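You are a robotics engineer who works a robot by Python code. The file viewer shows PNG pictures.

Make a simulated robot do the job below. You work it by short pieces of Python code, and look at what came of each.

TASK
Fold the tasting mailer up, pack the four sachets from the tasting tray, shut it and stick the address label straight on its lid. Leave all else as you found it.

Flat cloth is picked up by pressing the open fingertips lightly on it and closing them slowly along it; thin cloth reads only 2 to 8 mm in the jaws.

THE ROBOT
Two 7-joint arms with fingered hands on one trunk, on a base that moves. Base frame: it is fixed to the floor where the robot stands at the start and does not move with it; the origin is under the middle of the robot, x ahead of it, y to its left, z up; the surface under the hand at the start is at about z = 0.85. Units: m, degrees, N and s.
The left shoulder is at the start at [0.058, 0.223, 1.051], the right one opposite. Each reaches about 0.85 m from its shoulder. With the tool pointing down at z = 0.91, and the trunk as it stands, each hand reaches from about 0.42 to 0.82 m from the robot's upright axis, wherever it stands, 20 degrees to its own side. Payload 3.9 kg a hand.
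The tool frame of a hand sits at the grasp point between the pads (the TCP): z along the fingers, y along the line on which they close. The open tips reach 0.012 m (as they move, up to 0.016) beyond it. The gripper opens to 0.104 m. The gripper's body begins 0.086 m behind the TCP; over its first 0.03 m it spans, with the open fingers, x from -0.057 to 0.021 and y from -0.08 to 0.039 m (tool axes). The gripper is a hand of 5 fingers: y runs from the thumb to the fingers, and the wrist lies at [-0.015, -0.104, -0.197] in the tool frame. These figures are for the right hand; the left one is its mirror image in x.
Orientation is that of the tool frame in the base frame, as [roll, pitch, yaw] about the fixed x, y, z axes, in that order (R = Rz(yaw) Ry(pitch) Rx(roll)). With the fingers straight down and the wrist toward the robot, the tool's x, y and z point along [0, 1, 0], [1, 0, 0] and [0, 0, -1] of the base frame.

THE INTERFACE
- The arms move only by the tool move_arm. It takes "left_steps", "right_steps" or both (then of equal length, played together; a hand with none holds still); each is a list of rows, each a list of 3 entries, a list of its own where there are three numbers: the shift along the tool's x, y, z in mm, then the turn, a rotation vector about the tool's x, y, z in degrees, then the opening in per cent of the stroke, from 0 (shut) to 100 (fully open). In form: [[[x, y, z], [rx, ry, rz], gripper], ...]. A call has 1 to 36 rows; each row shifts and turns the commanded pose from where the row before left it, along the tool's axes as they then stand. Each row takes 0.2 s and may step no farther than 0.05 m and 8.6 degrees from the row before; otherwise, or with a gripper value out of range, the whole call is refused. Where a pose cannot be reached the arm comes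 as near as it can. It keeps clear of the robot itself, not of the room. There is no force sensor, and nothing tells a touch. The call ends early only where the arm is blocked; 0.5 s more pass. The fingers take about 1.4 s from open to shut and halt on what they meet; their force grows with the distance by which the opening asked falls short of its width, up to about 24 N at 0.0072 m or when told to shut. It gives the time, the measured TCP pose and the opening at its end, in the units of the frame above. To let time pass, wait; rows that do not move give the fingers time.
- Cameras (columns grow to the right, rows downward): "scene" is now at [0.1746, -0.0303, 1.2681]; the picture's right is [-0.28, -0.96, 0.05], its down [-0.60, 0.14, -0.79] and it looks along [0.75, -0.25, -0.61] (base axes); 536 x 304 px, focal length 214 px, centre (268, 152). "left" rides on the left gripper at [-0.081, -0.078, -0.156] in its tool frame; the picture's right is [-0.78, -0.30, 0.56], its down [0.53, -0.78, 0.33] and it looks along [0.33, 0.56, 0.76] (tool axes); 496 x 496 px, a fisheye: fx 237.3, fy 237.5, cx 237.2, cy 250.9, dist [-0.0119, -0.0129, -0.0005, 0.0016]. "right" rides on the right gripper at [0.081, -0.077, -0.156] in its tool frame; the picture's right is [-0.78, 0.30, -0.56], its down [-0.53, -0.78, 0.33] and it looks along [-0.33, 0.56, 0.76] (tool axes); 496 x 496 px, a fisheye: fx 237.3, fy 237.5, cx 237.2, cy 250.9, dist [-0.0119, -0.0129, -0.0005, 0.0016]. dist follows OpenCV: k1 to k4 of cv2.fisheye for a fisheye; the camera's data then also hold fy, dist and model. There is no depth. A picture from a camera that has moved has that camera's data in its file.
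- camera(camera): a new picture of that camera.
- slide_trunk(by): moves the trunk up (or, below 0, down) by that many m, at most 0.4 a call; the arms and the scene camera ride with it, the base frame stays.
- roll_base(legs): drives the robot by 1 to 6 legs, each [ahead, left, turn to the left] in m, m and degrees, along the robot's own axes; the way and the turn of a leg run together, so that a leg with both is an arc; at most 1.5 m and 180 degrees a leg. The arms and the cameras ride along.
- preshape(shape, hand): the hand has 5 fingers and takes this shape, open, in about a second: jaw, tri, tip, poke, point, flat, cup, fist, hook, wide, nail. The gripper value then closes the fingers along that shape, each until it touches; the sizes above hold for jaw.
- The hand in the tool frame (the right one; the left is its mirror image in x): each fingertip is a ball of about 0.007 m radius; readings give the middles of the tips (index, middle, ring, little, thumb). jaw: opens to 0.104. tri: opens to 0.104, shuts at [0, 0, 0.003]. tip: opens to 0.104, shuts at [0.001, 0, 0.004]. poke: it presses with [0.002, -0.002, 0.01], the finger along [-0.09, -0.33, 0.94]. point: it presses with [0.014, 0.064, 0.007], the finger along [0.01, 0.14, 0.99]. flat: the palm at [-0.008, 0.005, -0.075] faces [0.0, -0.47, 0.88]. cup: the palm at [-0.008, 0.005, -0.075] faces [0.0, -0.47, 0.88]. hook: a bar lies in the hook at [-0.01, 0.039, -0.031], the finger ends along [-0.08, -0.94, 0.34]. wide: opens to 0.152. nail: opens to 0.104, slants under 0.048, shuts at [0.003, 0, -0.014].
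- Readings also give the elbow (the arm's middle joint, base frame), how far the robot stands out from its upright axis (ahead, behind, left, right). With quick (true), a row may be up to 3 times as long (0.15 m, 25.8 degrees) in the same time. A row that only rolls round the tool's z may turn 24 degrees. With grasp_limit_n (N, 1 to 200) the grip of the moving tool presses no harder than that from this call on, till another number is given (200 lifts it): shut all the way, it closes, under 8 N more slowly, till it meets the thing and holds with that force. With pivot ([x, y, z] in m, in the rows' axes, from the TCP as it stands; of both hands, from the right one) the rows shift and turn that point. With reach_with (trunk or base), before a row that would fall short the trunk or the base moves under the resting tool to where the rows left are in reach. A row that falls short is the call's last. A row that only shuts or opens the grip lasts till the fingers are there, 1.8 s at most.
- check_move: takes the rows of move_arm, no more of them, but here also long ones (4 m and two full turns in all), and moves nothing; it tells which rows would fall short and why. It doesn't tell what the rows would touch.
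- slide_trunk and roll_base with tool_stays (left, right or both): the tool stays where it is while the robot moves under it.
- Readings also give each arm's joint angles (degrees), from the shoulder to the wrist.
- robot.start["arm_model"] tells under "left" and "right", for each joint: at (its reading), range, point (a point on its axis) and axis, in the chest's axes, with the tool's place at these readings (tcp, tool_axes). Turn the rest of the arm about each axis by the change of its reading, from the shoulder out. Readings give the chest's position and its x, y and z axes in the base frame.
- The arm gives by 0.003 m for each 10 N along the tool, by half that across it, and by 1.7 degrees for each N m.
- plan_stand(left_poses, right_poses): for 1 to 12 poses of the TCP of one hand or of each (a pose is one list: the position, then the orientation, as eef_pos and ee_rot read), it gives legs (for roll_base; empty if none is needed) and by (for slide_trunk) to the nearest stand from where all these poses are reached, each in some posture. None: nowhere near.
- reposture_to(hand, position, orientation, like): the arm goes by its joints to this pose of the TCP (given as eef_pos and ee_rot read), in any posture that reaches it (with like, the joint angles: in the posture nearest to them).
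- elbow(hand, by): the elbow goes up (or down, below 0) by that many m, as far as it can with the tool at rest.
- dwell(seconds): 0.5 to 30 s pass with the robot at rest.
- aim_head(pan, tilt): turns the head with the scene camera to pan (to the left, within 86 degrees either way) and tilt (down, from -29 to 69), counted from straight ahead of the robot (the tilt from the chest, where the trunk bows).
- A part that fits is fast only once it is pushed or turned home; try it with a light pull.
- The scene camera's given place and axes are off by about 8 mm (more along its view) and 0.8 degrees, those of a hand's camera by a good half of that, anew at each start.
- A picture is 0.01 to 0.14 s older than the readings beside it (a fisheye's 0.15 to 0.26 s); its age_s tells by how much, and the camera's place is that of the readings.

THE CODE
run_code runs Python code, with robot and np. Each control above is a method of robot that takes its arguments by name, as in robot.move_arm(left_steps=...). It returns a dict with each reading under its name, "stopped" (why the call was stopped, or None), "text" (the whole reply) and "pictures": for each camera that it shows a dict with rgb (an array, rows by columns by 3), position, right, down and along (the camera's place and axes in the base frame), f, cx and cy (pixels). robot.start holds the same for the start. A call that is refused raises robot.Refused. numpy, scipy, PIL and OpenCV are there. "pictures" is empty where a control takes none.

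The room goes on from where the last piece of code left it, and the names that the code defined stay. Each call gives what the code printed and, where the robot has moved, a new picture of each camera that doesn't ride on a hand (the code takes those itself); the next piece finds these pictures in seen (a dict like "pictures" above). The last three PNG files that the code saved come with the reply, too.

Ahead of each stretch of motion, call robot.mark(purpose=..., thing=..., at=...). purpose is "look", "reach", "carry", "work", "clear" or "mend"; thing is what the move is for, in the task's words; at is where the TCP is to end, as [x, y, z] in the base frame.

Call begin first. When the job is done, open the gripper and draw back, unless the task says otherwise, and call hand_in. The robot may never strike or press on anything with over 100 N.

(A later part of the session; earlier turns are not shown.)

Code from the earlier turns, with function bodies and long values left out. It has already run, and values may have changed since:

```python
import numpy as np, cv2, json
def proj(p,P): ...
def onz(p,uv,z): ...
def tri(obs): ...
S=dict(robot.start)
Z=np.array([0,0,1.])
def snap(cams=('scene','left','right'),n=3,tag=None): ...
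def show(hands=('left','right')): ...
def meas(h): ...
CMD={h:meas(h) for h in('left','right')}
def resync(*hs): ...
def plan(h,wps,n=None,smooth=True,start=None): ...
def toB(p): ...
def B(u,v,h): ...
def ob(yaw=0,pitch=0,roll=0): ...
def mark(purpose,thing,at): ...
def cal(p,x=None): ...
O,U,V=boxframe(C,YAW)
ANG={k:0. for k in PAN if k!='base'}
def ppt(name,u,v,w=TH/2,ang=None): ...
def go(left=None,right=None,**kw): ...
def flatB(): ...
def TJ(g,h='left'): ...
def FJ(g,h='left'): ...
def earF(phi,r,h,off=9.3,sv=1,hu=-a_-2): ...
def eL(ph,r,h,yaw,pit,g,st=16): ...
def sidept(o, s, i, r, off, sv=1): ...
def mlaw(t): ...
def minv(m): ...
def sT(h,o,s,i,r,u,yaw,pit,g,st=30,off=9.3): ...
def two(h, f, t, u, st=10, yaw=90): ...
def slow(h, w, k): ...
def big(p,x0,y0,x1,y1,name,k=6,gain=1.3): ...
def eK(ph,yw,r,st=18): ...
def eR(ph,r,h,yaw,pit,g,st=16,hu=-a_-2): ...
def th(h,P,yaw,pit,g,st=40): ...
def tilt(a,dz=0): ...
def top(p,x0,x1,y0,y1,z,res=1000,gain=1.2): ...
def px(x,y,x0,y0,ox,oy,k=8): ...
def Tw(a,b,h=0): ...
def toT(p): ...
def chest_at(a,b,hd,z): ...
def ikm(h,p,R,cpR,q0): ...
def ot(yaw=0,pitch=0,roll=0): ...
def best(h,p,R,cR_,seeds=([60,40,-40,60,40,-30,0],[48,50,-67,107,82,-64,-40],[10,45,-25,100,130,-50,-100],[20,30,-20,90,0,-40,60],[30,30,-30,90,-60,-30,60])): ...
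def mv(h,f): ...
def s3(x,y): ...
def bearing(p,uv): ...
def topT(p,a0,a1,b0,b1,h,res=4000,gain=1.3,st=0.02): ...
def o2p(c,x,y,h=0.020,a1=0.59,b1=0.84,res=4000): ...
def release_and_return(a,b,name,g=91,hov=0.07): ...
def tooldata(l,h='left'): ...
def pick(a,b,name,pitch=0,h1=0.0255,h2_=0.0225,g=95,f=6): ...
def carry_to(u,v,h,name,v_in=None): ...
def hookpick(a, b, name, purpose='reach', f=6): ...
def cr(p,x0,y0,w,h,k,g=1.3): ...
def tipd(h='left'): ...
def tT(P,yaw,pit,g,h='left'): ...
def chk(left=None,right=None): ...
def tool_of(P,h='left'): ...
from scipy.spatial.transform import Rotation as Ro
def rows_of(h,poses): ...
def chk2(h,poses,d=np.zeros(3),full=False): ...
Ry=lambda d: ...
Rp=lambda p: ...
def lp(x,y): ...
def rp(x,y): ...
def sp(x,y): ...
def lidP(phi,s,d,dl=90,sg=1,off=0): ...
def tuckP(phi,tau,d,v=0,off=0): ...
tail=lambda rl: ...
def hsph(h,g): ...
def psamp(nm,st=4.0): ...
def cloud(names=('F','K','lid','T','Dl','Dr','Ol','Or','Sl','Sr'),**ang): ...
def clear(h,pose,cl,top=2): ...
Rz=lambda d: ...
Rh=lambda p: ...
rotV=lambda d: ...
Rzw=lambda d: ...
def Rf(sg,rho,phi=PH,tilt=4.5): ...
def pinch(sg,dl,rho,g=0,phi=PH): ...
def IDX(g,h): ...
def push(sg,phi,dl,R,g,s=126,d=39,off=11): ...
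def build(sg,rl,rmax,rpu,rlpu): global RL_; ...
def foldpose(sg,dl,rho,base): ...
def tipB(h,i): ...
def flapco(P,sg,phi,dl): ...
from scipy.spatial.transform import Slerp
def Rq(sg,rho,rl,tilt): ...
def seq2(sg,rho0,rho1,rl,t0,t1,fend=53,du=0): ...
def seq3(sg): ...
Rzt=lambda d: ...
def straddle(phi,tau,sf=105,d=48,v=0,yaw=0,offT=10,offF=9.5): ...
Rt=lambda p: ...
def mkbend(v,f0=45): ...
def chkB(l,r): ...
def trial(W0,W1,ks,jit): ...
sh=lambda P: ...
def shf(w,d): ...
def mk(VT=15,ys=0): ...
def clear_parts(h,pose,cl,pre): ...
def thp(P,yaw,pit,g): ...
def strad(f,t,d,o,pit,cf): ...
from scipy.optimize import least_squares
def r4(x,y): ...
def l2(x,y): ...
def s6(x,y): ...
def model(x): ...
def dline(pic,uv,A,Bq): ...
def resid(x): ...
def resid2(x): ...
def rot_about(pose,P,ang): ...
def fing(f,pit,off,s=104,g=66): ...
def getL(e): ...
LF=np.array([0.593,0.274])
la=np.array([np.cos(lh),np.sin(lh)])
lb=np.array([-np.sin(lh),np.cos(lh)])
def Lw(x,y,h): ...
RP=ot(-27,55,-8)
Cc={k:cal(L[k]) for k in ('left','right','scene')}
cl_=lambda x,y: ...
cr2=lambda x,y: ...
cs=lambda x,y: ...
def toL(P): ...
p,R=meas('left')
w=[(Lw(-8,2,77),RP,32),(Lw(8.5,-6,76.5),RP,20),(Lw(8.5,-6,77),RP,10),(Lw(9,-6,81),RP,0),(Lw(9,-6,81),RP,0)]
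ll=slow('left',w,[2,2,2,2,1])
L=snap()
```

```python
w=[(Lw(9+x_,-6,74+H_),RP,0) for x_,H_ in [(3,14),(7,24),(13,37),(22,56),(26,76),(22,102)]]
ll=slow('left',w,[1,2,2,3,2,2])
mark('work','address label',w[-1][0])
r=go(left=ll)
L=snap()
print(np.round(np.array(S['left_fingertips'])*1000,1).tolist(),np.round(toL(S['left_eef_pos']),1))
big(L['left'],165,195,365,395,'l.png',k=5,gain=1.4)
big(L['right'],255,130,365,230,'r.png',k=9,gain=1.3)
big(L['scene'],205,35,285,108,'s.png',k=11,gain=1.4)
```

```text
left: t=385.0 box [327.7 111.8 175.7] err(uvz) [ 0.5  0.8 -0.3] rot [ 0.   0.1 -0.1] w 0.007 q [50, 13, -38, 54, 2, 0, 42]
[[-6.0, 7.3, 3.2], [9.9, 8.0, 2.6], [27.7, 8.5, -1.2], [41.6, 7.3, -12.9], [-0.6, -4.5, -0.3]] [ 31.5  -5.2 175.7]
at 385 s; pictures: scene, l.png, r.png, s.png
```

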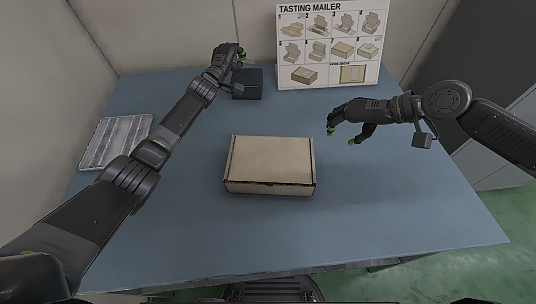

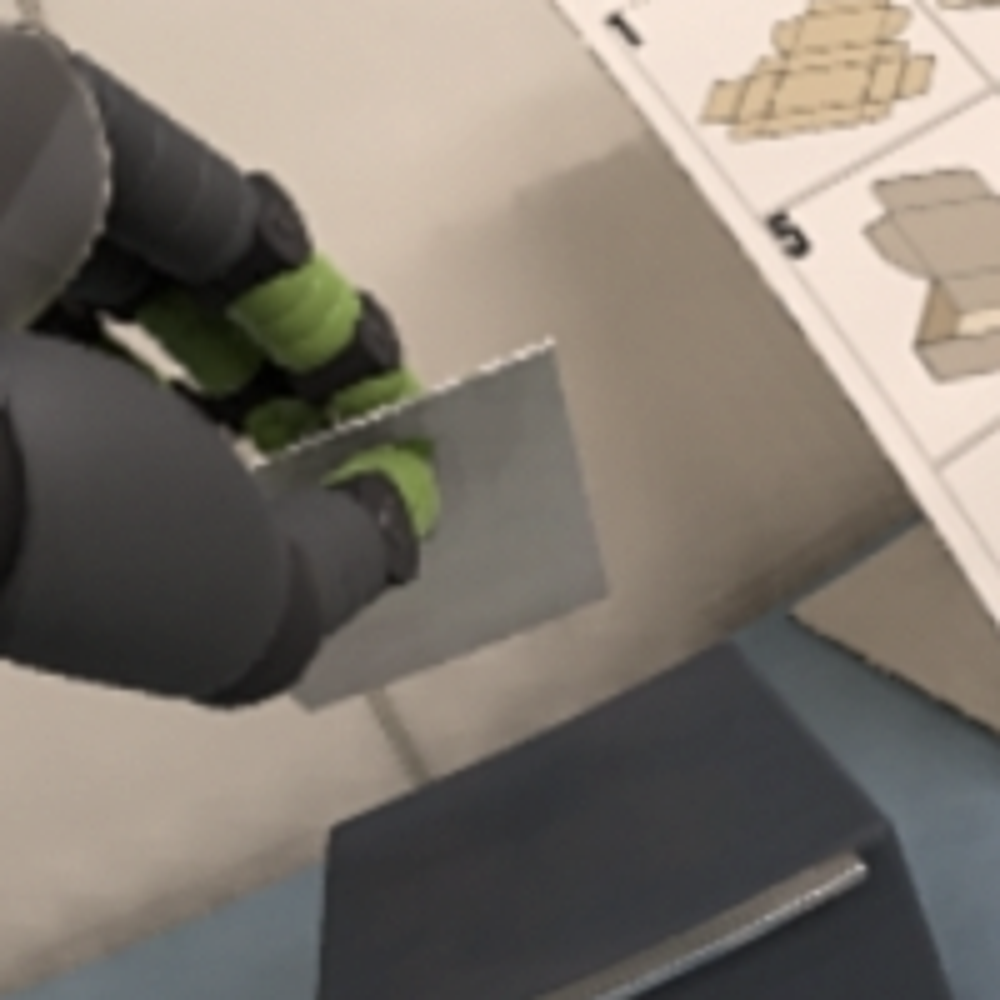

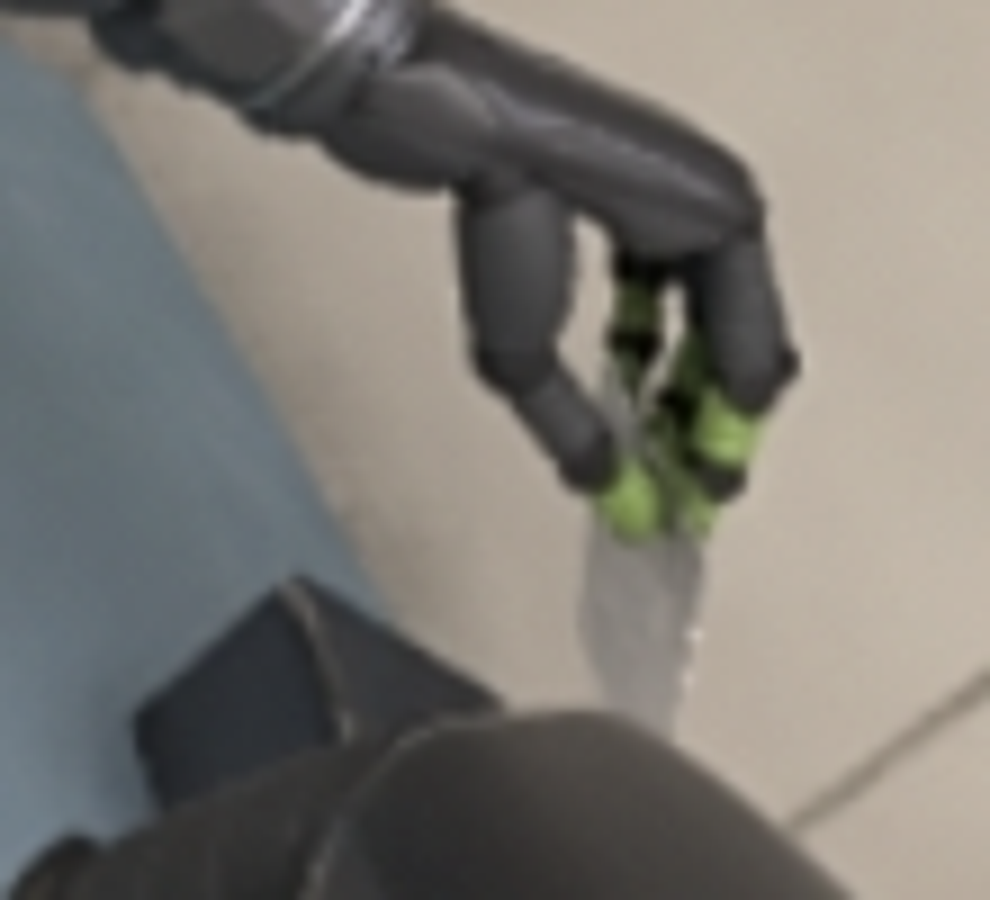

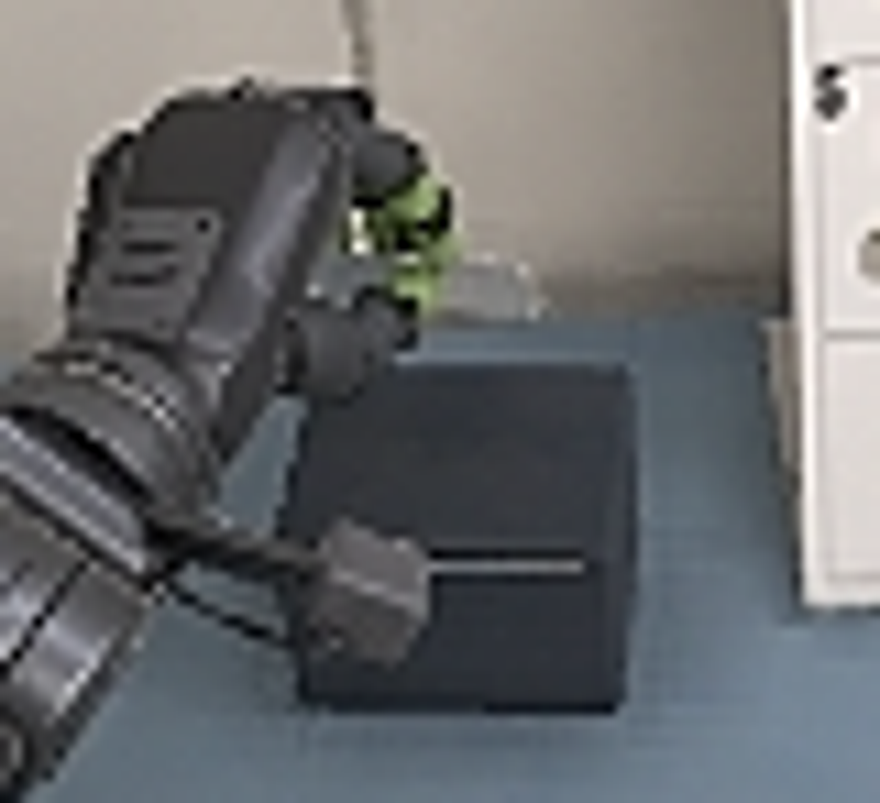

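```python
Cc={k:cal(L[k]) for k in ('left','right','scene')}
pH,RH=meas('left')
l5=lambda x,y:(165+x/5-0.5,195+y/5-0.5)
def labpt(x,s,w_):
    # label coords: s from held end, w_ to the left; x=[tx,ty,tz,rx,ry,rz,kappa]; tool frame, mm
    k=x[6]; s2=max(s-16,0)
    loc=np.array([w_,-0.5*k*s2**2/1000,s-(k*s2/1000)**2*s2/6])
    return np.array(x[:3])+Ro.from_rotvec(np.radians(x[3:6])).as_matrix()@loc
def labW(x,s,w_,pose=None):
    p,R=pose if pose is not None else (pH,RH); return p+R@labpt(x,s,w_)/1000
def res_l(x):
    out=[]
    for (s,w_),uv in [((0,-38.3),l5(554,340)),((114,-38.3),l5(609,594)),((114,38.3),l5(311,714))]:
        out+=list(np.ravel(proj(Cc['left'],labW(x,s,w_)))-np.array(uv))
    for uv in (l5(252,470),l5(420,398)): out.append(dline(Cc['left'],uv,labW(x,0,-38),labW(x,0,38)))
    out.append(dline(Cc['left'],l5(582,470),labW(x,35,-38.3),labW(x,55,-38.3)))
    n=Ro.from_rotvec(np.radians(x[3:6])).as_matrix()[:,1]
    out.append(0.7*((np.array([-1.5,1.4,1.5])-np.array(x[:3]))@n))
    out.append(x[6]/3)
    out+=list(0.7*(np.ravel(proj(Cc['scene'],labW(x,114,-38.3)))-np.array([205+545/11-0.5,35+315/11-0.5])))
    out+=list(0.7*(np.ravel(proj(Cc['right'],labW(x,0,38.3)))-np.array([255+612/9-0.5,130+365/9-0.5])))
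    return np.array(out)
sol=least_squares(res_l,[4,1,-12,0,18,0,0],loss='soft_l1'); XL=sol.x
print(np.round(XL,1),np.round(sol.fun,1))
for s,w_ in [(0,-38.3),(0,38.3),(114,38.3),(114,-38.3)]: print(np.round(labpt(XL,s,w_),1),np.round(toL(labW(XL,s,w_)),1))
```

```text
[  0.9   3.7 -12.1   6.   21.5  -2.7  -0.8] [-0.1  0.3  0.1 -0.2 -0.3  0.2  0.2 -0.1 -0.5 -0.8 -0.3  0.5  0.1 -0.9
 -0.5]
[-34.7   4.7   2. ] [ 24.8 -38.9 183.2]
[ 36.5   2.6 -26.1] [ 24.9  37.6 187.6]
[78.1 -6.1 79.6] [112.3  41.7 114.6]
[  6.9  -4.  107.8] [112.1 -34.8 110.1]
at 385 s; pictures: none, as the robot has not moved
```

```python
ANG.update(F=86,K=89,lid=92,T=85)
icp(L,free=('lid','F'),names=('F','lid','Ol','Or','Sl','Sr','K'),Rs=(10,6,4,3,3))
print(np.round([ANG[k] for k in ('F','K','lid')],1),np.round(B(0,0,0),4),np.degrees(np.arctan2(U[1],U[0])))
print(np.round(ppt('lid',154.3,0),1),np.round(ppt('lid',309.5,0),1))
ov(L); flatB()
def lay(alpha,gap,uf=58.5,vc=-21,x=None,hl=77.0):
    x=XL if x is None else x
    a_=np.radians(alpha)
    ez=np.cos(a_)*U-np.sin(a_)*Z; ex=V.copy(); ey=np.cross(ez,ex)
    Rl=np.column_stack([ex,ey,ez]); R=Rl@Ro.from_rotvec(np.radians(x[3:6])).as_matrix().T
    return (B(uf,vc,hl+gap)-R@labpt(x,114,0)/1000,R,0)
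clB=cloud(('F','K','lid','Ol','Or','Sl','Sr'))
for al in (22,26,30,34):
    x=lay(al,0); print(al,np.round(toB(x[0])),np.round(toB(x[0]+x[1]@np.array([0.015,-0.104,-0.197]))),clear('left',x,clB,2))
resync('left')
hv=lay(30,13)
w=[(B(150,55,190),Slerp([0,1],Ro.from_matrix([RP,hv[1]]))(0.35).as_matrix(),0),(hv[0]+0.028*Z+0.012*U,hv[1],0),hv]
ll=plan('left',w)
x2=lay(30,0); x3=(x2[0]-0.016*Z-0.008*U,x2[1],0)
print(len(ll),chk2('left',ll+[x2,x3,(x3[0]-0.04*U+0.01*Z,x3[1],25),(B(-120,120,170),ob(-35,50,-10),30)]))
print([clear('left',x,clB,1)[0] for x in ll]); print([round(toB(labW(XL,114,0,x[:2]))[2]) for x in ll])
```

```text
moved [-4.1 -3.2 -0.6] {'lid': (92.0, 0), 'F': (85.8, 67)} inliers 134 / 175
[85.8 89.  92. ] [ 0.6289 -0.1108  0.8495] -19.032290375189138
[80.6  0.  76. ] [-74.6   0.   73.3]
22 [-39. -26. 109.] [-238.   63.   60.] [(-2.2, 'F', 'th_m'), (3.2, 'lid', 'th_m')]
26 [-37. -26. 116.] [-238.   63.   80.] [(7.5, 'F', 'th_m'), (12.4, 'lid', 'th_m')]
30 [-34. -26. 123.] [-237.   63.  101.] [(17.5, 'F', 'th_m'), (21.4, 'lid', 'th_m')]
34 [-30. -26. 129.] [-235.   63.  121.] [(27.5, 'F', 'th_m'), (30.3, 'lid', 'th_m')]
10 every row is in reach
[(93.8, 'Sl', 'wrist'), (88.4, 'Sl', 'wrist'), (82.8, 'Sl', 'wrist'), (77.0, 'Sl', 'wrist'), (70.3, 'Sl', 'wrist'), (66.9, 'Sl', 'wrist'), (74.4, 'F', 'wrist'), (71.3, 'F', 'th_p'), (59.5, 'F', 'th_m'), (30.3, 'F', 'th_m')]
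[120, 125, 129, 132, 133, 134, 132, 128, 120, 90]
at 385 s; pictures: scene, a.png
```

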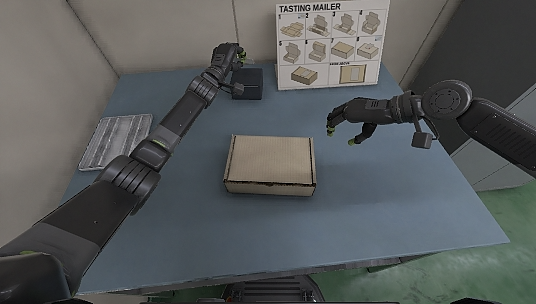

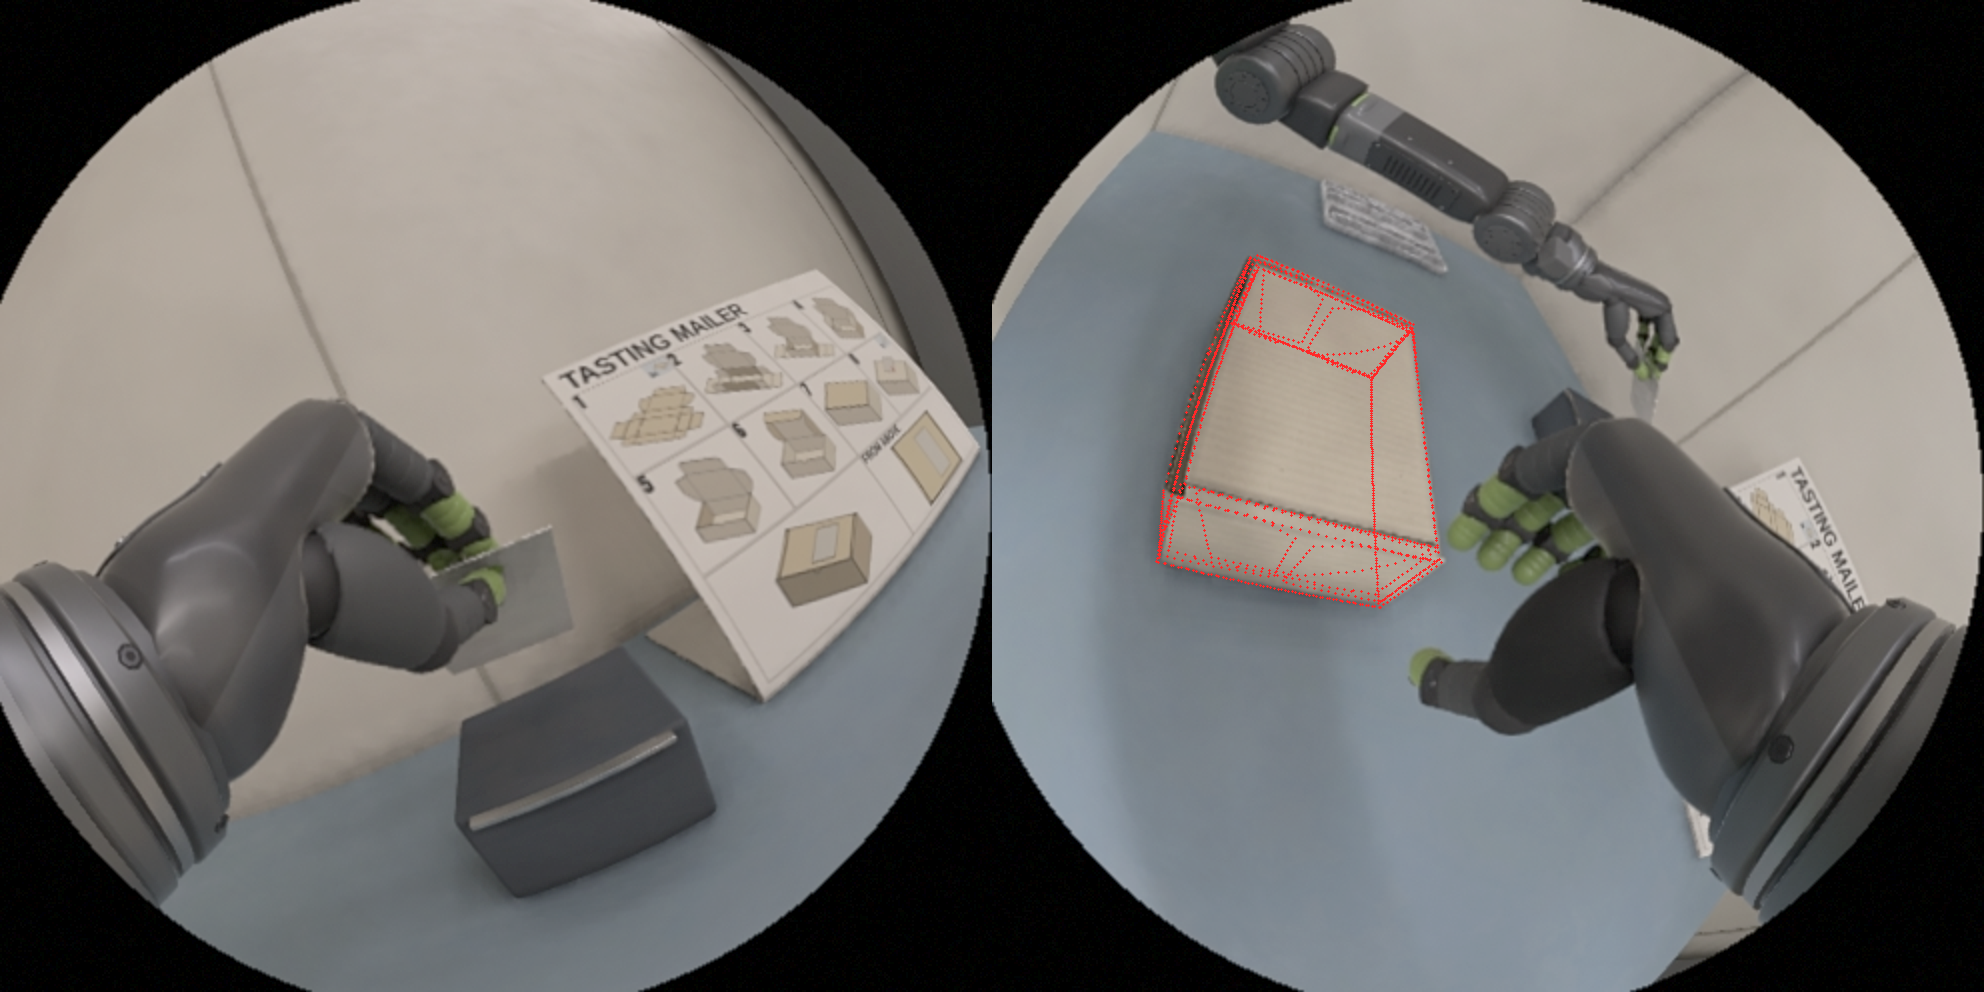

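```python
AL=32
hv=lay(AL,15)
w=[(B(150,55,190),Slerp([0,1],Ro.from_matrix([RP,hv[1]]))(0.35).as_matrix(),0),(hv[0]+0.024*Z+0.014*U,hv[1],0)]
ll=plan('left',w,n=11); ll+=[(hv[0]+0.010*Z+0.004*U,hv[1],0),hv]
mark('carry','address label',hv[0])
r=go(left=ll)
show()
L=snap()
print(np.round(np.array(S['left_fingertips'])*1000,1).tolist())
big(L['left'],120,180,420,440,'l.png',k=4,gain=1.3)
big(L['right'],70,100,260,320,'r.png',k=5,gain=1.2)
big(L['scene'],210,110,330,205,'s.png',k=9,gain=1.3)
```

```text
left: t=389.3 box [-30.8 -27.3 141.9] err(uvz) [ 1.2 -1.2  1. ] rot [-0.1  0.2 -0.1] w 0.0065 q [-10, 13, -42, 118, -92, -21, 98]
t 389.3 stopped: None base [0.2277, 0.0006, -14.9] chest [0.2001, 0.0072, 1.2552]
  left [0.5909, -0.1266, 0.9914] [114.7, 8.0, 50.7] w 0.0065 jaw q [-10.2, 13.2, -41.7, 117.9, -91.8, -20.7, 98.5]
  right [0.5954, -0.2931, 1.0009] [166.2, -0.1, 139.5] w 0.0424 jaw q [45.8, 62.8, -51.1, 110.2, 96.7, -49.2, -32.7]
[[-6.0, 7.3, 3.2], [9.9, 8.0, 2.6], [27.7, 8.5, -1.2], [42.5, 7.1, -12.1], [-1.0, -4.5, 0.7]]
at 389 s; pictures: scene, l.png, r.png, s.png
```

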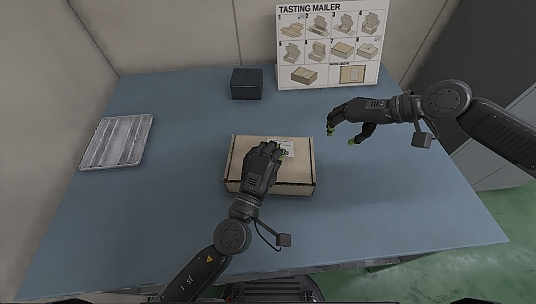

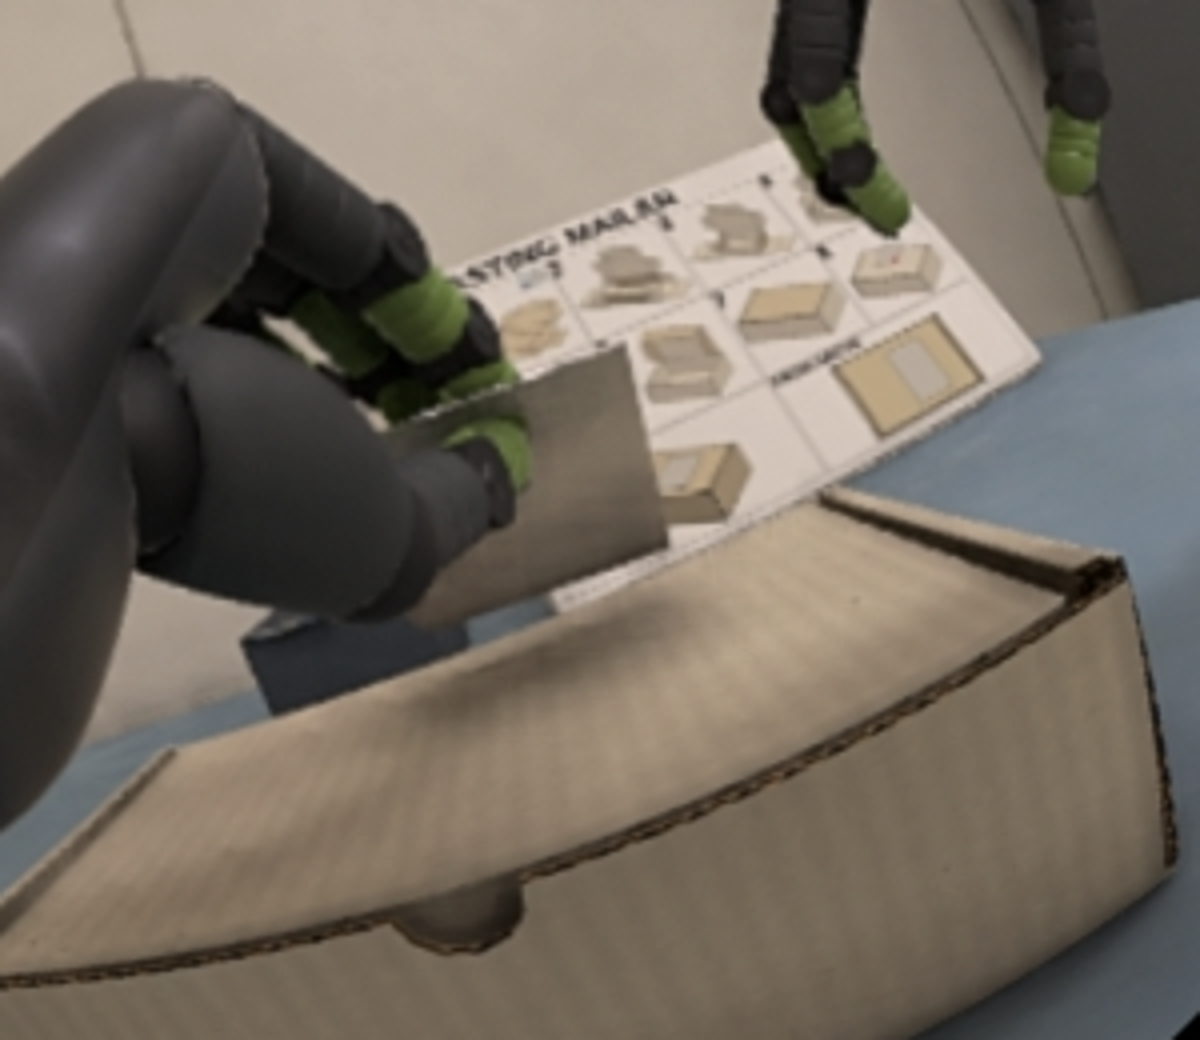

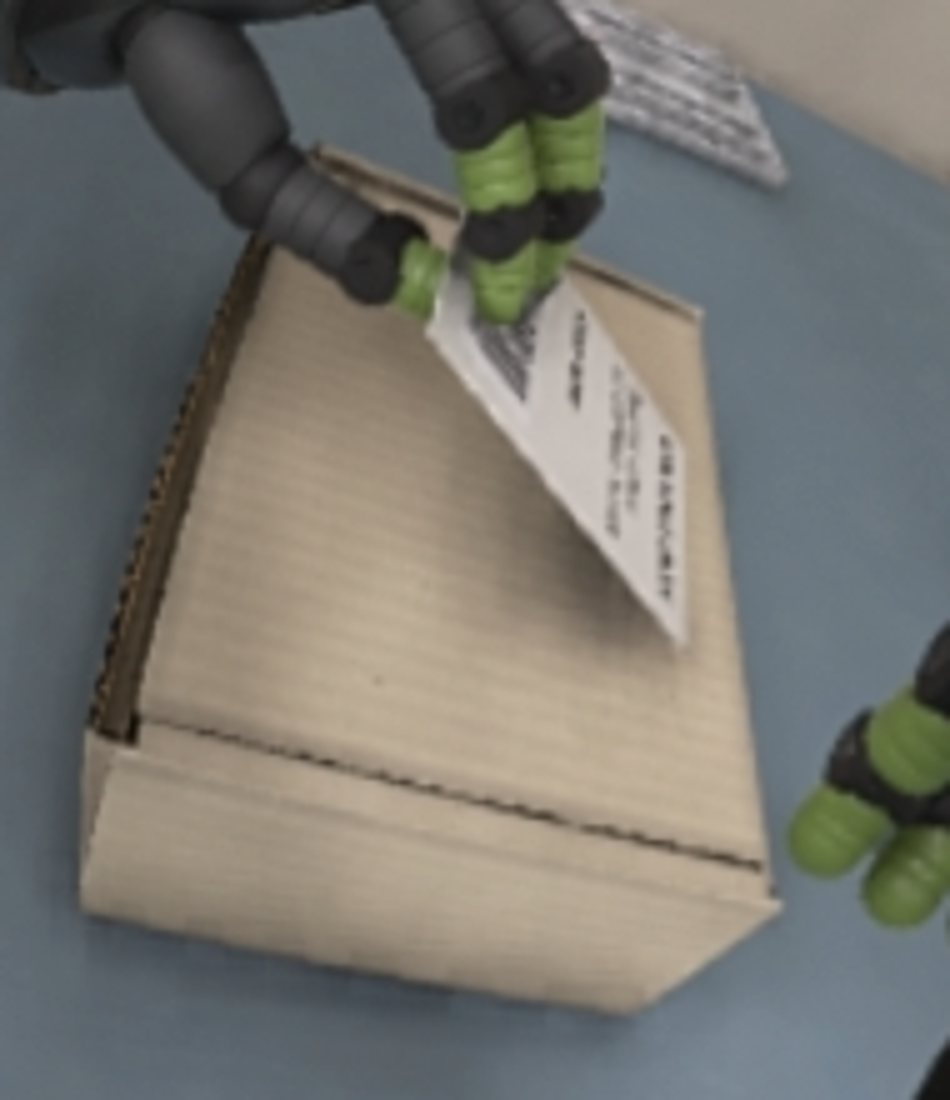

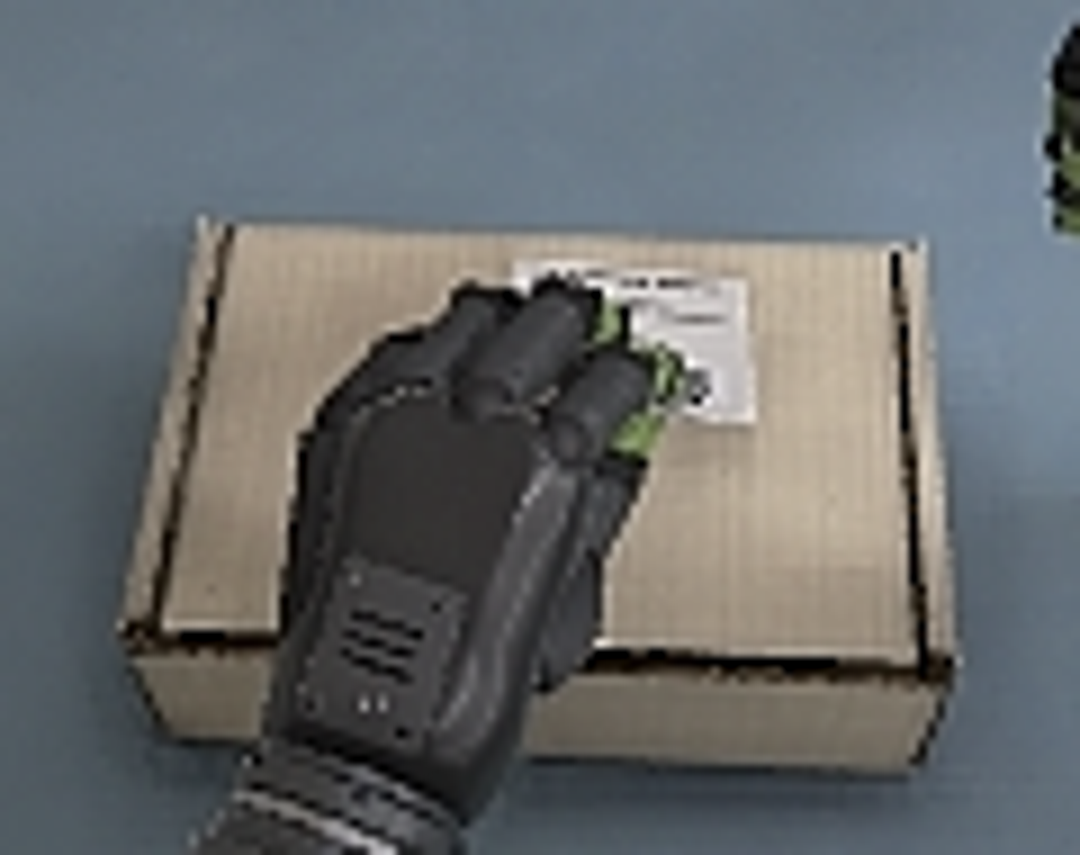

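```python
Cc={k:cal(L[k]) for k in ('left','right','scene')}
pH,RH=meas('left')
fl=lambda x,y:(120+x/4-0.5,180+y/4-0.5); fr=lambda x,y:(70+x/5-0.5,100+y/5-0.5); fs=lambda x,y:(210+x/9-0.5,110+y/9-0.5)
def adj(p,d):
    q=dict(p); Q=Ro.from_rotvec(np.radians(d[3:6])).as_matrix()
    q['position']=np.array(p['position'])+np.array(d[:3])/1000
    for k in ('right','down','along'): q[k]=Q@np.array(p[k])
    return q
def res_j(z):
    xl=list(z[:6])+[z[6]]; cams={c:adj(Cc[c],z[7+6*i:13+6*i]) for i,c in enumerate(('left','right','scene'))}
    hf=z[25]
    out=[]
    for c,f,pts in [('left',fl,[((0,-38.3),(627,345)),((114,-38.3),(668,543)),((114,38.3),(427,632))]),('right',fr,[((0,-38.3),(424,333)),((114,-38.3),(684,648)),((114,38.3),(682,440))]),('scene',fs,[((114,38.3),(513,260)),((114,-38.3),(750,277)),((0,-38.3),(756,424))])]:
        for (s,w_),uv in pts: out+=list(np.ravel(proj(cams[c],labW(xl,s,w_)))-np.array(f(*uv)))
    out.append(dline(cams['left'],fl(385,430),labW(xl,0,-38),labW(xl,0,38)))
    out.append(dline(cams['right'],fr(568,280),labW(xl,30,38.3),labW(xl,70,38.3)))
    hb=(80.8,77.0); fb=(-74.8,hf); rim=(z[26],76.0)
    Ln=lambda q:(B(q[0],-100,q[1]),B(q[0],100,q[1]))
    for uv in [(280,714),(560,615),(800,505)]: out.append(dline(cams['left'],fl(*uv),*Ln(hb)))
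    for uv in [(0,982),(380,917),(540,872),(800,762),(1060,610)]: out.append(dline(cams['left'],fl(*uv),*Ln(rim)))
    out+=list(np.ravel(proj(cams['left'],B(rim[0],0,76)))-np.array(fl(458,897)))
    for uv in [(700,330),(728,600),(760,850)]: out.append(dline(cams['right'],fr(*uv),*Ln(hb)))
    for uv in [(270,260),(200,480),(140,705)]: out.append(dline(cams['right'],fr(*uv),*Ln(fb)))
    for uv in [(200,728),(450,790),(750,862)]: out.append(dline(cams['right'],fr(*uv),B(fb[0],-113,fb[1]),B(hb[0],-113,hb[1])))
    for q,v,uv in [(hb,112.5,(232,224)),(hb,-112.5,(893,246)),(fb,112.5,(163,630)),(fb,-112.5,(918,668))]: out+=list(np.ravel(proj(cams['scene'],B(q[0],v,q[1])))-np.array(fs(*uv)))
    for i in range(3): out+=list(np.array(z[7+6*i:10+6*i])/4)+list(np.array(z[10+6*i:13+6*i])/0.7)
    out+=[z[6]/2,(hf-74)/2,(z[26]+85)/2]
    return np.array(out)
z0=np.array(list(XL)+[0]*18+[74,-85.0])
sol=least_squares(res_j,z0,loss='soft_l1'); z=sol.x
print(np.round(z,1)); print(np.round(sol.fun[:52],1))
XJ=list(z[:7])
Q={k:toB(labW(XJ,*k)) for k in [(0,-38.3),(0,38.3),(114,38.3),(114,-38.3)]}
for k,q in Q.items(): print(k,np.round(q,1))
e=Q[(114,38.3)]-Q[(114,-38.3)]; ax=(Q[(114,38.3)]+Q[(114,-38.3)]-Q[(0,38.3)]-Q[(0,-38.3)])/2
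print('far edge yaw',np.degrees(np.arctan2(-e[0],e[1])),'roll',np.degrees(np.arctan2(e[2],e[1])),'axis yaw',np.degrees(np.arctan2(ax[1],ax[0])),'slope',np.degrees(np.arctan2(-ax[2],ax[0])))
```

```text
[ -1.1   1.2 -14.7   5.3  21.2   0.9  -0.1  -1.9  -1.2   0.1   0.1  -0.1
  -0.3  -1.1  -2.    0.6  -0.3  -0.   -0.5   1.2  -0.8  -1.4   0.1  -0.1
  -0.5  73.7 -84.9]
[-0.3 -0.6  0.4  0.2 -0.6 -0.5  0.1  0.3 -0.  -0.4 -0.   0.7  0.1 -0.1
 -0.5  0.5  0.4  0.5 -0.5 -0.  -0.6  0.3 -0.1 -0.1 -0.2  0.7 -0.  -1.1
  0.1 -0.4 -0.1  0.4  0.2  0.7 -0.7 -0.7  0.   0.2 -0.3  0.7 -0.1 -0.1
  0.3 -0.  -0.5 -0.4 -0.7 -0.5 -0.3  0.   0.1 -0.1]
(0, -38.3) [-44.1 -61.1 147.4]
(0, 38.3) [-41.6  15.3 151. ]
(114, 38.3) [56.6 14.8 93. ]
(114, -38.3) [ 54.  -61.7  89.4]
far edge yaw -1.9262637758132588 roll 2.7435139103137196 axis yaw -0.3038479079645517 slope 30.590541869153625
at 389 s; pictures: none, as the robot has not moved
```

```python
resync('left')
XL=np.array(XJ)
t1=lay(31,8); t2=lay(31,2,hl=76.7); t3=lay(31,-0.5,hl=76.7)
t4=(t3[0]-0.012*Z-0.0052*U,t3[1],0)
print(np.round(toB(CMD['left'][0]),1),np.round(toB(t3[0]),1),clear('left',t4,clB,2))
ll=slow('left',[t1,t2,t3,t4],[2,2,1,3])
mark('carry','address label',t4[0])
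r=go(left=ll)
L=snap()
big(L['left'],120,180,420,440,'l.png',k=4,gain=1.3)
big(L['right'],70,100,260,320,'r.png',k=5,gain=1.2)
big(L['scene'],210,110,330,205,'s.png',k=9,gain=1.3)
```

```text
[-30.8 -27.3 141.9] [-27.3 -25.3 127.3] [(11.6, 'F', 'th_m'), (15.5, 'lid', 'th_m')]
left: t=391.2 box [-35.  -23.8 114.6] err(uvz) [-2.5  1.6 -0.7] rot [-0.  -0.5 -0. ] w 0.0061 q [-8, 16, -46, 112, -104, -29, 115]
at 391 s; pictures: scene, l.png, r.png, s.png
```

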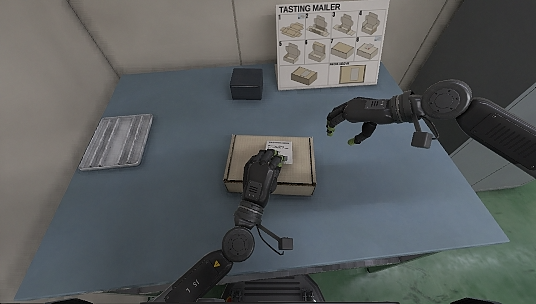

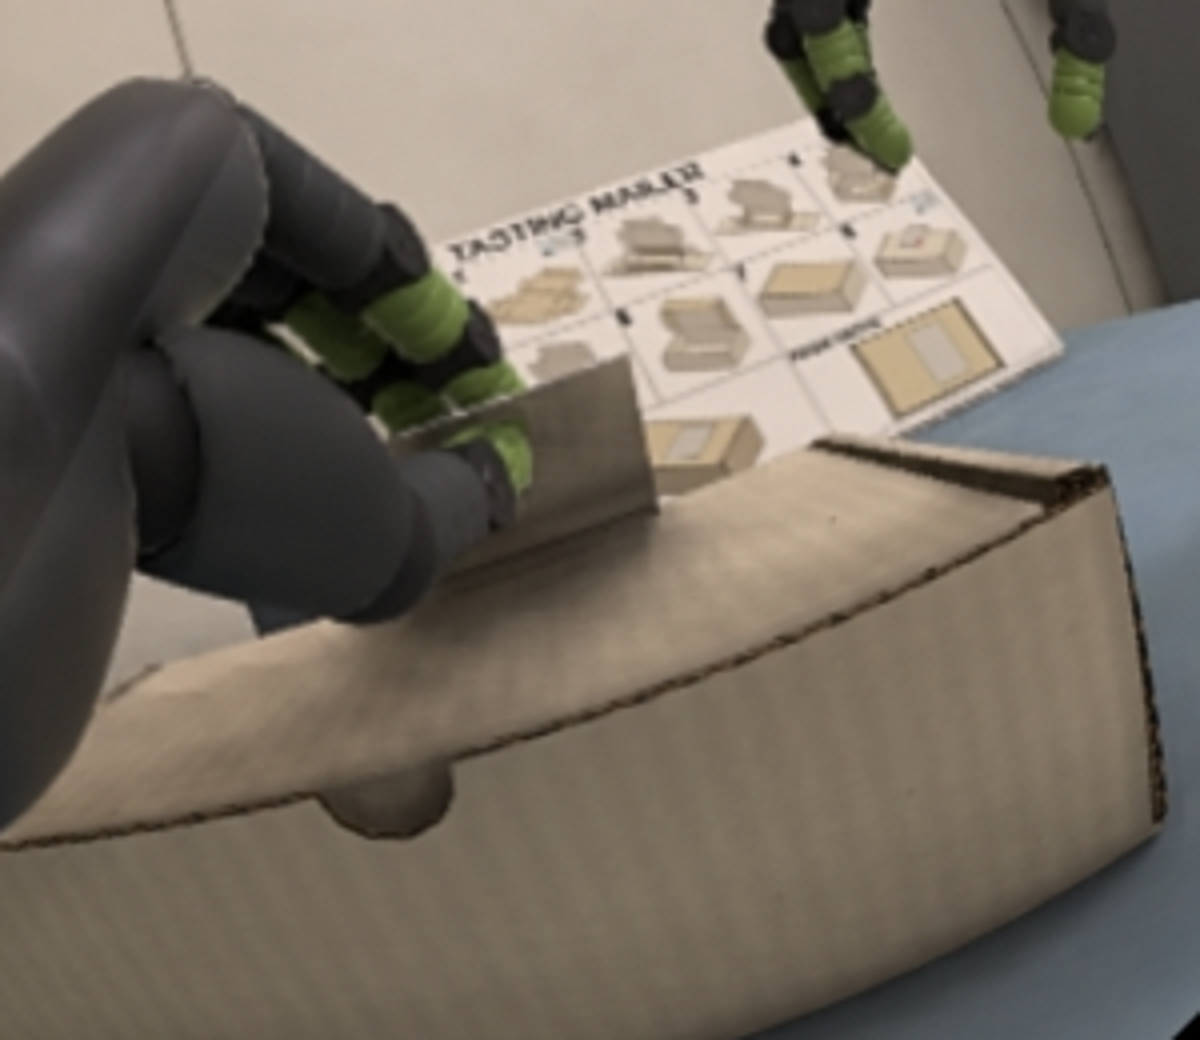

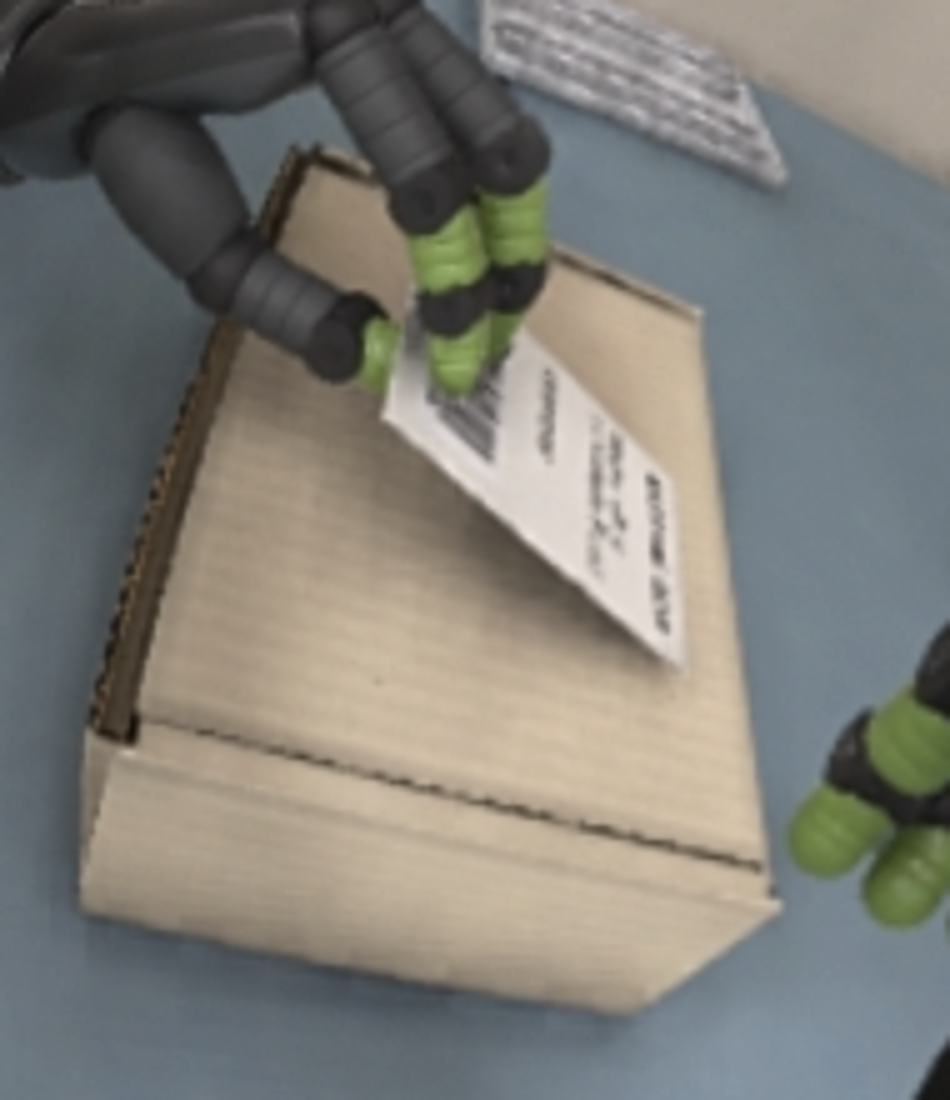

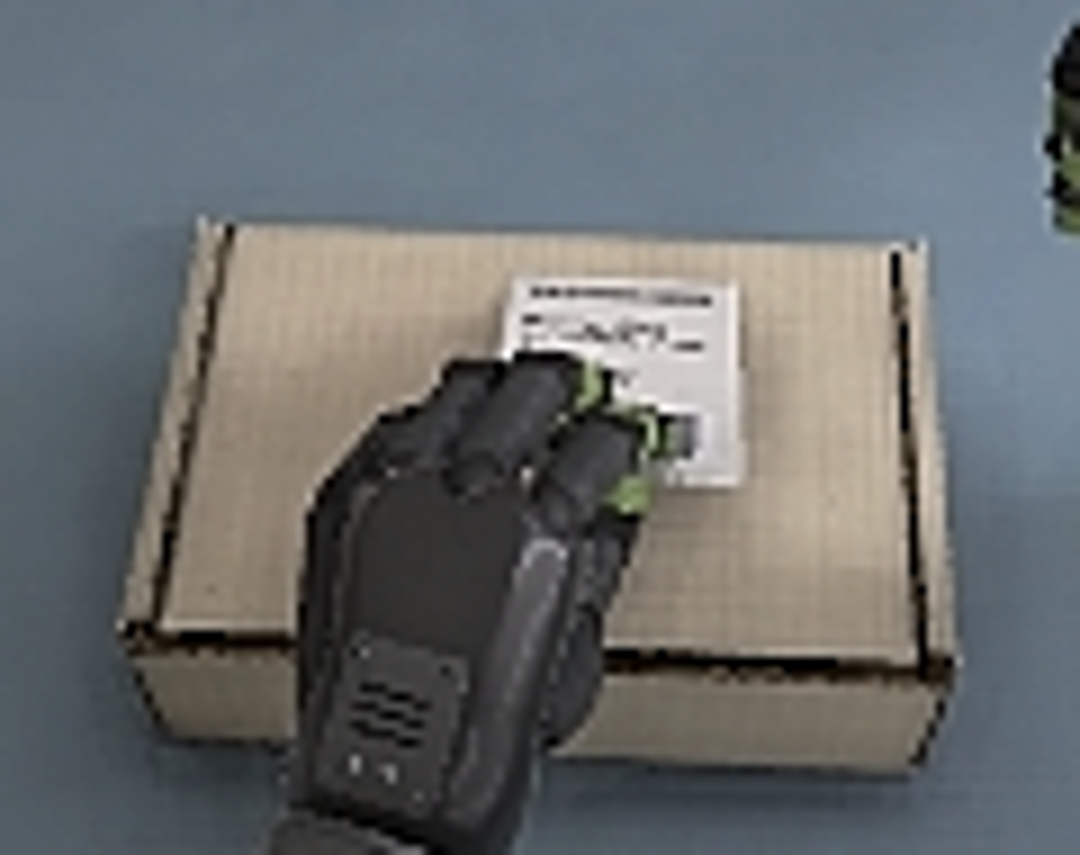

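```python
Cj={c:adj(cal(L[c]),z[7+6*i:13+6*i]) for i,c in enumerate(('left','right','scene'))}
zl=0.8495+0.0772
for nm,cam,f,uv in [('FR','right',fr,(683,668)),('FL','right',fr,(673,480)),('FR','scene',fs,(739,285)),('FL','scene',fs,(510,277))]:
    print(nm,cam,np.round(toB(onz(Cj[cam],f(*uv),zl)),1))
P,e=tri([(Cj['right'],fr(382,417)),(Cj['scene'],fs(743,486)),(Cj['left'],fl(630,358))]); print('NR',np.round(toB(P),1),np.round(np.ravel(e),1))
def handhand(xl,xr):
    A,ra,na=hsph('left',xl[2]); Bq,rb,nb=hsph('right',xr[2])
    A=xl[0]*1000+A@xl[1].T; Bq=xr[0]*1000+Bq@xr[1].T
    d=np.linalg.norm(A[:,None]-Bq[None],axis=2)-ra[:,None]-rb[None]; i,j=np.unravel_index(d.argmin(),d.shape)
    return round(float(d[i,j]),1),na[i],nb[j]
resync()
xl=(CMD['left'][0],CMD['left'][1],0); xlo=(CMD['left'][0],CMD['left'][1],22)
for yaw in (15,30,45,60):
    for pit in (0,5):
        x=(B(42,-21,91),ob(yaw,pit,0),0)
        print(yaw,pit,handhand(xl,x),handhand(xlo,x),chk2('right',plan('right',[(B(42,-50,125),x[1],0),x]))[:60])
```

```text
FR right [ 61.8 -57.6  77.2]
FL right [63.7 17.3 77.2]
FR scene [ 62.  -60.4  77.2]
FL scene [61.6 16.9 77.2]
NR [-44.  -59.  120.3] [-1.6  0.9  0.2 -0.5 -1.8  0. ]
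15 0 (16.3, 'idx_d', 'th_m') (9.5, 'idx_d', 'th_m') every row is in reach
15 5 (10.6, 'idx_d', 'th_p') (3.4, 'idx_d', 'th_m') every row is in reach
30 0 (21.5, 'idx_d', 'th_m') (13.6, 'idx_d', 'th_m') every row is in reach
30 5 (17.0, 'idx_d', 'th_m') (9.1, 'idx_d', 'th_m') every row is in reach
45 0 (29.4, 'idx_d', 'th_m') (21.8, 'idx_d', 'th_m') every row is in reach
45 5 (26.7, 'idx_d', 'th_m') (19.2, 'idx_d', 'th_m') every row is in reach
60 0 (37.5, 'idx_d', 'th_m') (31.1, 'idx_d', 'th_m') every row is in reach
60 5 (36.2, 'idx_d', 'th_m') (30.5, 'idx_d', 'th_m') every row is in reach
at 391 s; pictures: scene
```

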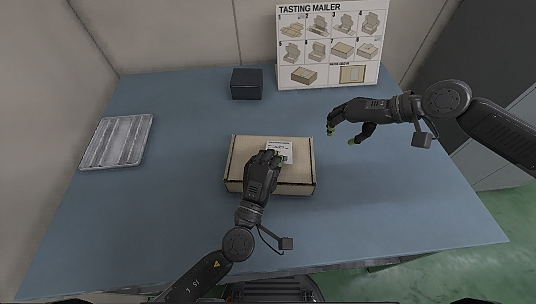

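```python
RS=ob(40,0,0)
w=[(B(42,-45,128),ob(44,3,0),0),(B(43,-21,104),RS,0),(B(43,-21,93),RS,0),(B(43,-21,87.5),RS,0),(B(43,-21,87.5),RS,0)]
rr=slow('right',w,[5,2,2,2,1])
pl,Rl=CMD['left'][:2]
ll=[(pl,Rl,0)]*(len(rr)-5)+[(pl+(0.5*k*U-0.3*k*Z)/1000,Rl,0) for k in (1,2,3,4,4)]
print(len(rr),min(handhand(ll[0],x) for x in rr),min(clear('right',x,clB,1)[0] for x in rr[:7]))
mark('work','address label',w[-1][0])
r=go(left=ll,right=rr)
L=snap()
print(np.round(np.array(S['right_fingertips'])*1000,1).tolist())
big(L['left'],120,180,420,440,'l.png',k=4,gain=1.3)
big(L['right'],90,180,340,430,'r.png',k=4,gain=1.2)
big(L['scene'],210,110,330,205,'s.png',k=9,gain=1.3)
```

```text
12 (26.3, 'idx_d', 'th_m') (13.0, 'lid', 'mid_d')
left: t=394.1 box [-34.6 -23.9 113.8] err(uvz) [-1.7 -0.1  0.4] rot [ 0.   0.1 -0.1] w 0.0054 q [-8, 16, -46, 112, -104, -29, 115]
right: t=394.1 box [ 45.8 -17.3  95.7] err(uvz) [2.8 3.7 8.2] rot [ 0.6 -0.7  0.1] w 0.0 q [53, 29, -64, 107, 40, -71, 32]
[[5.7, -0.1, 1.9], [-10.8, 2.6, 3.8], [-27.8, 4.1, 0.8], [-42.2, 6.4, -12.0], [-0.5, 6.9, -2.2]]
at 394 s; pictures: scene, l.png, r.png, s.png
```

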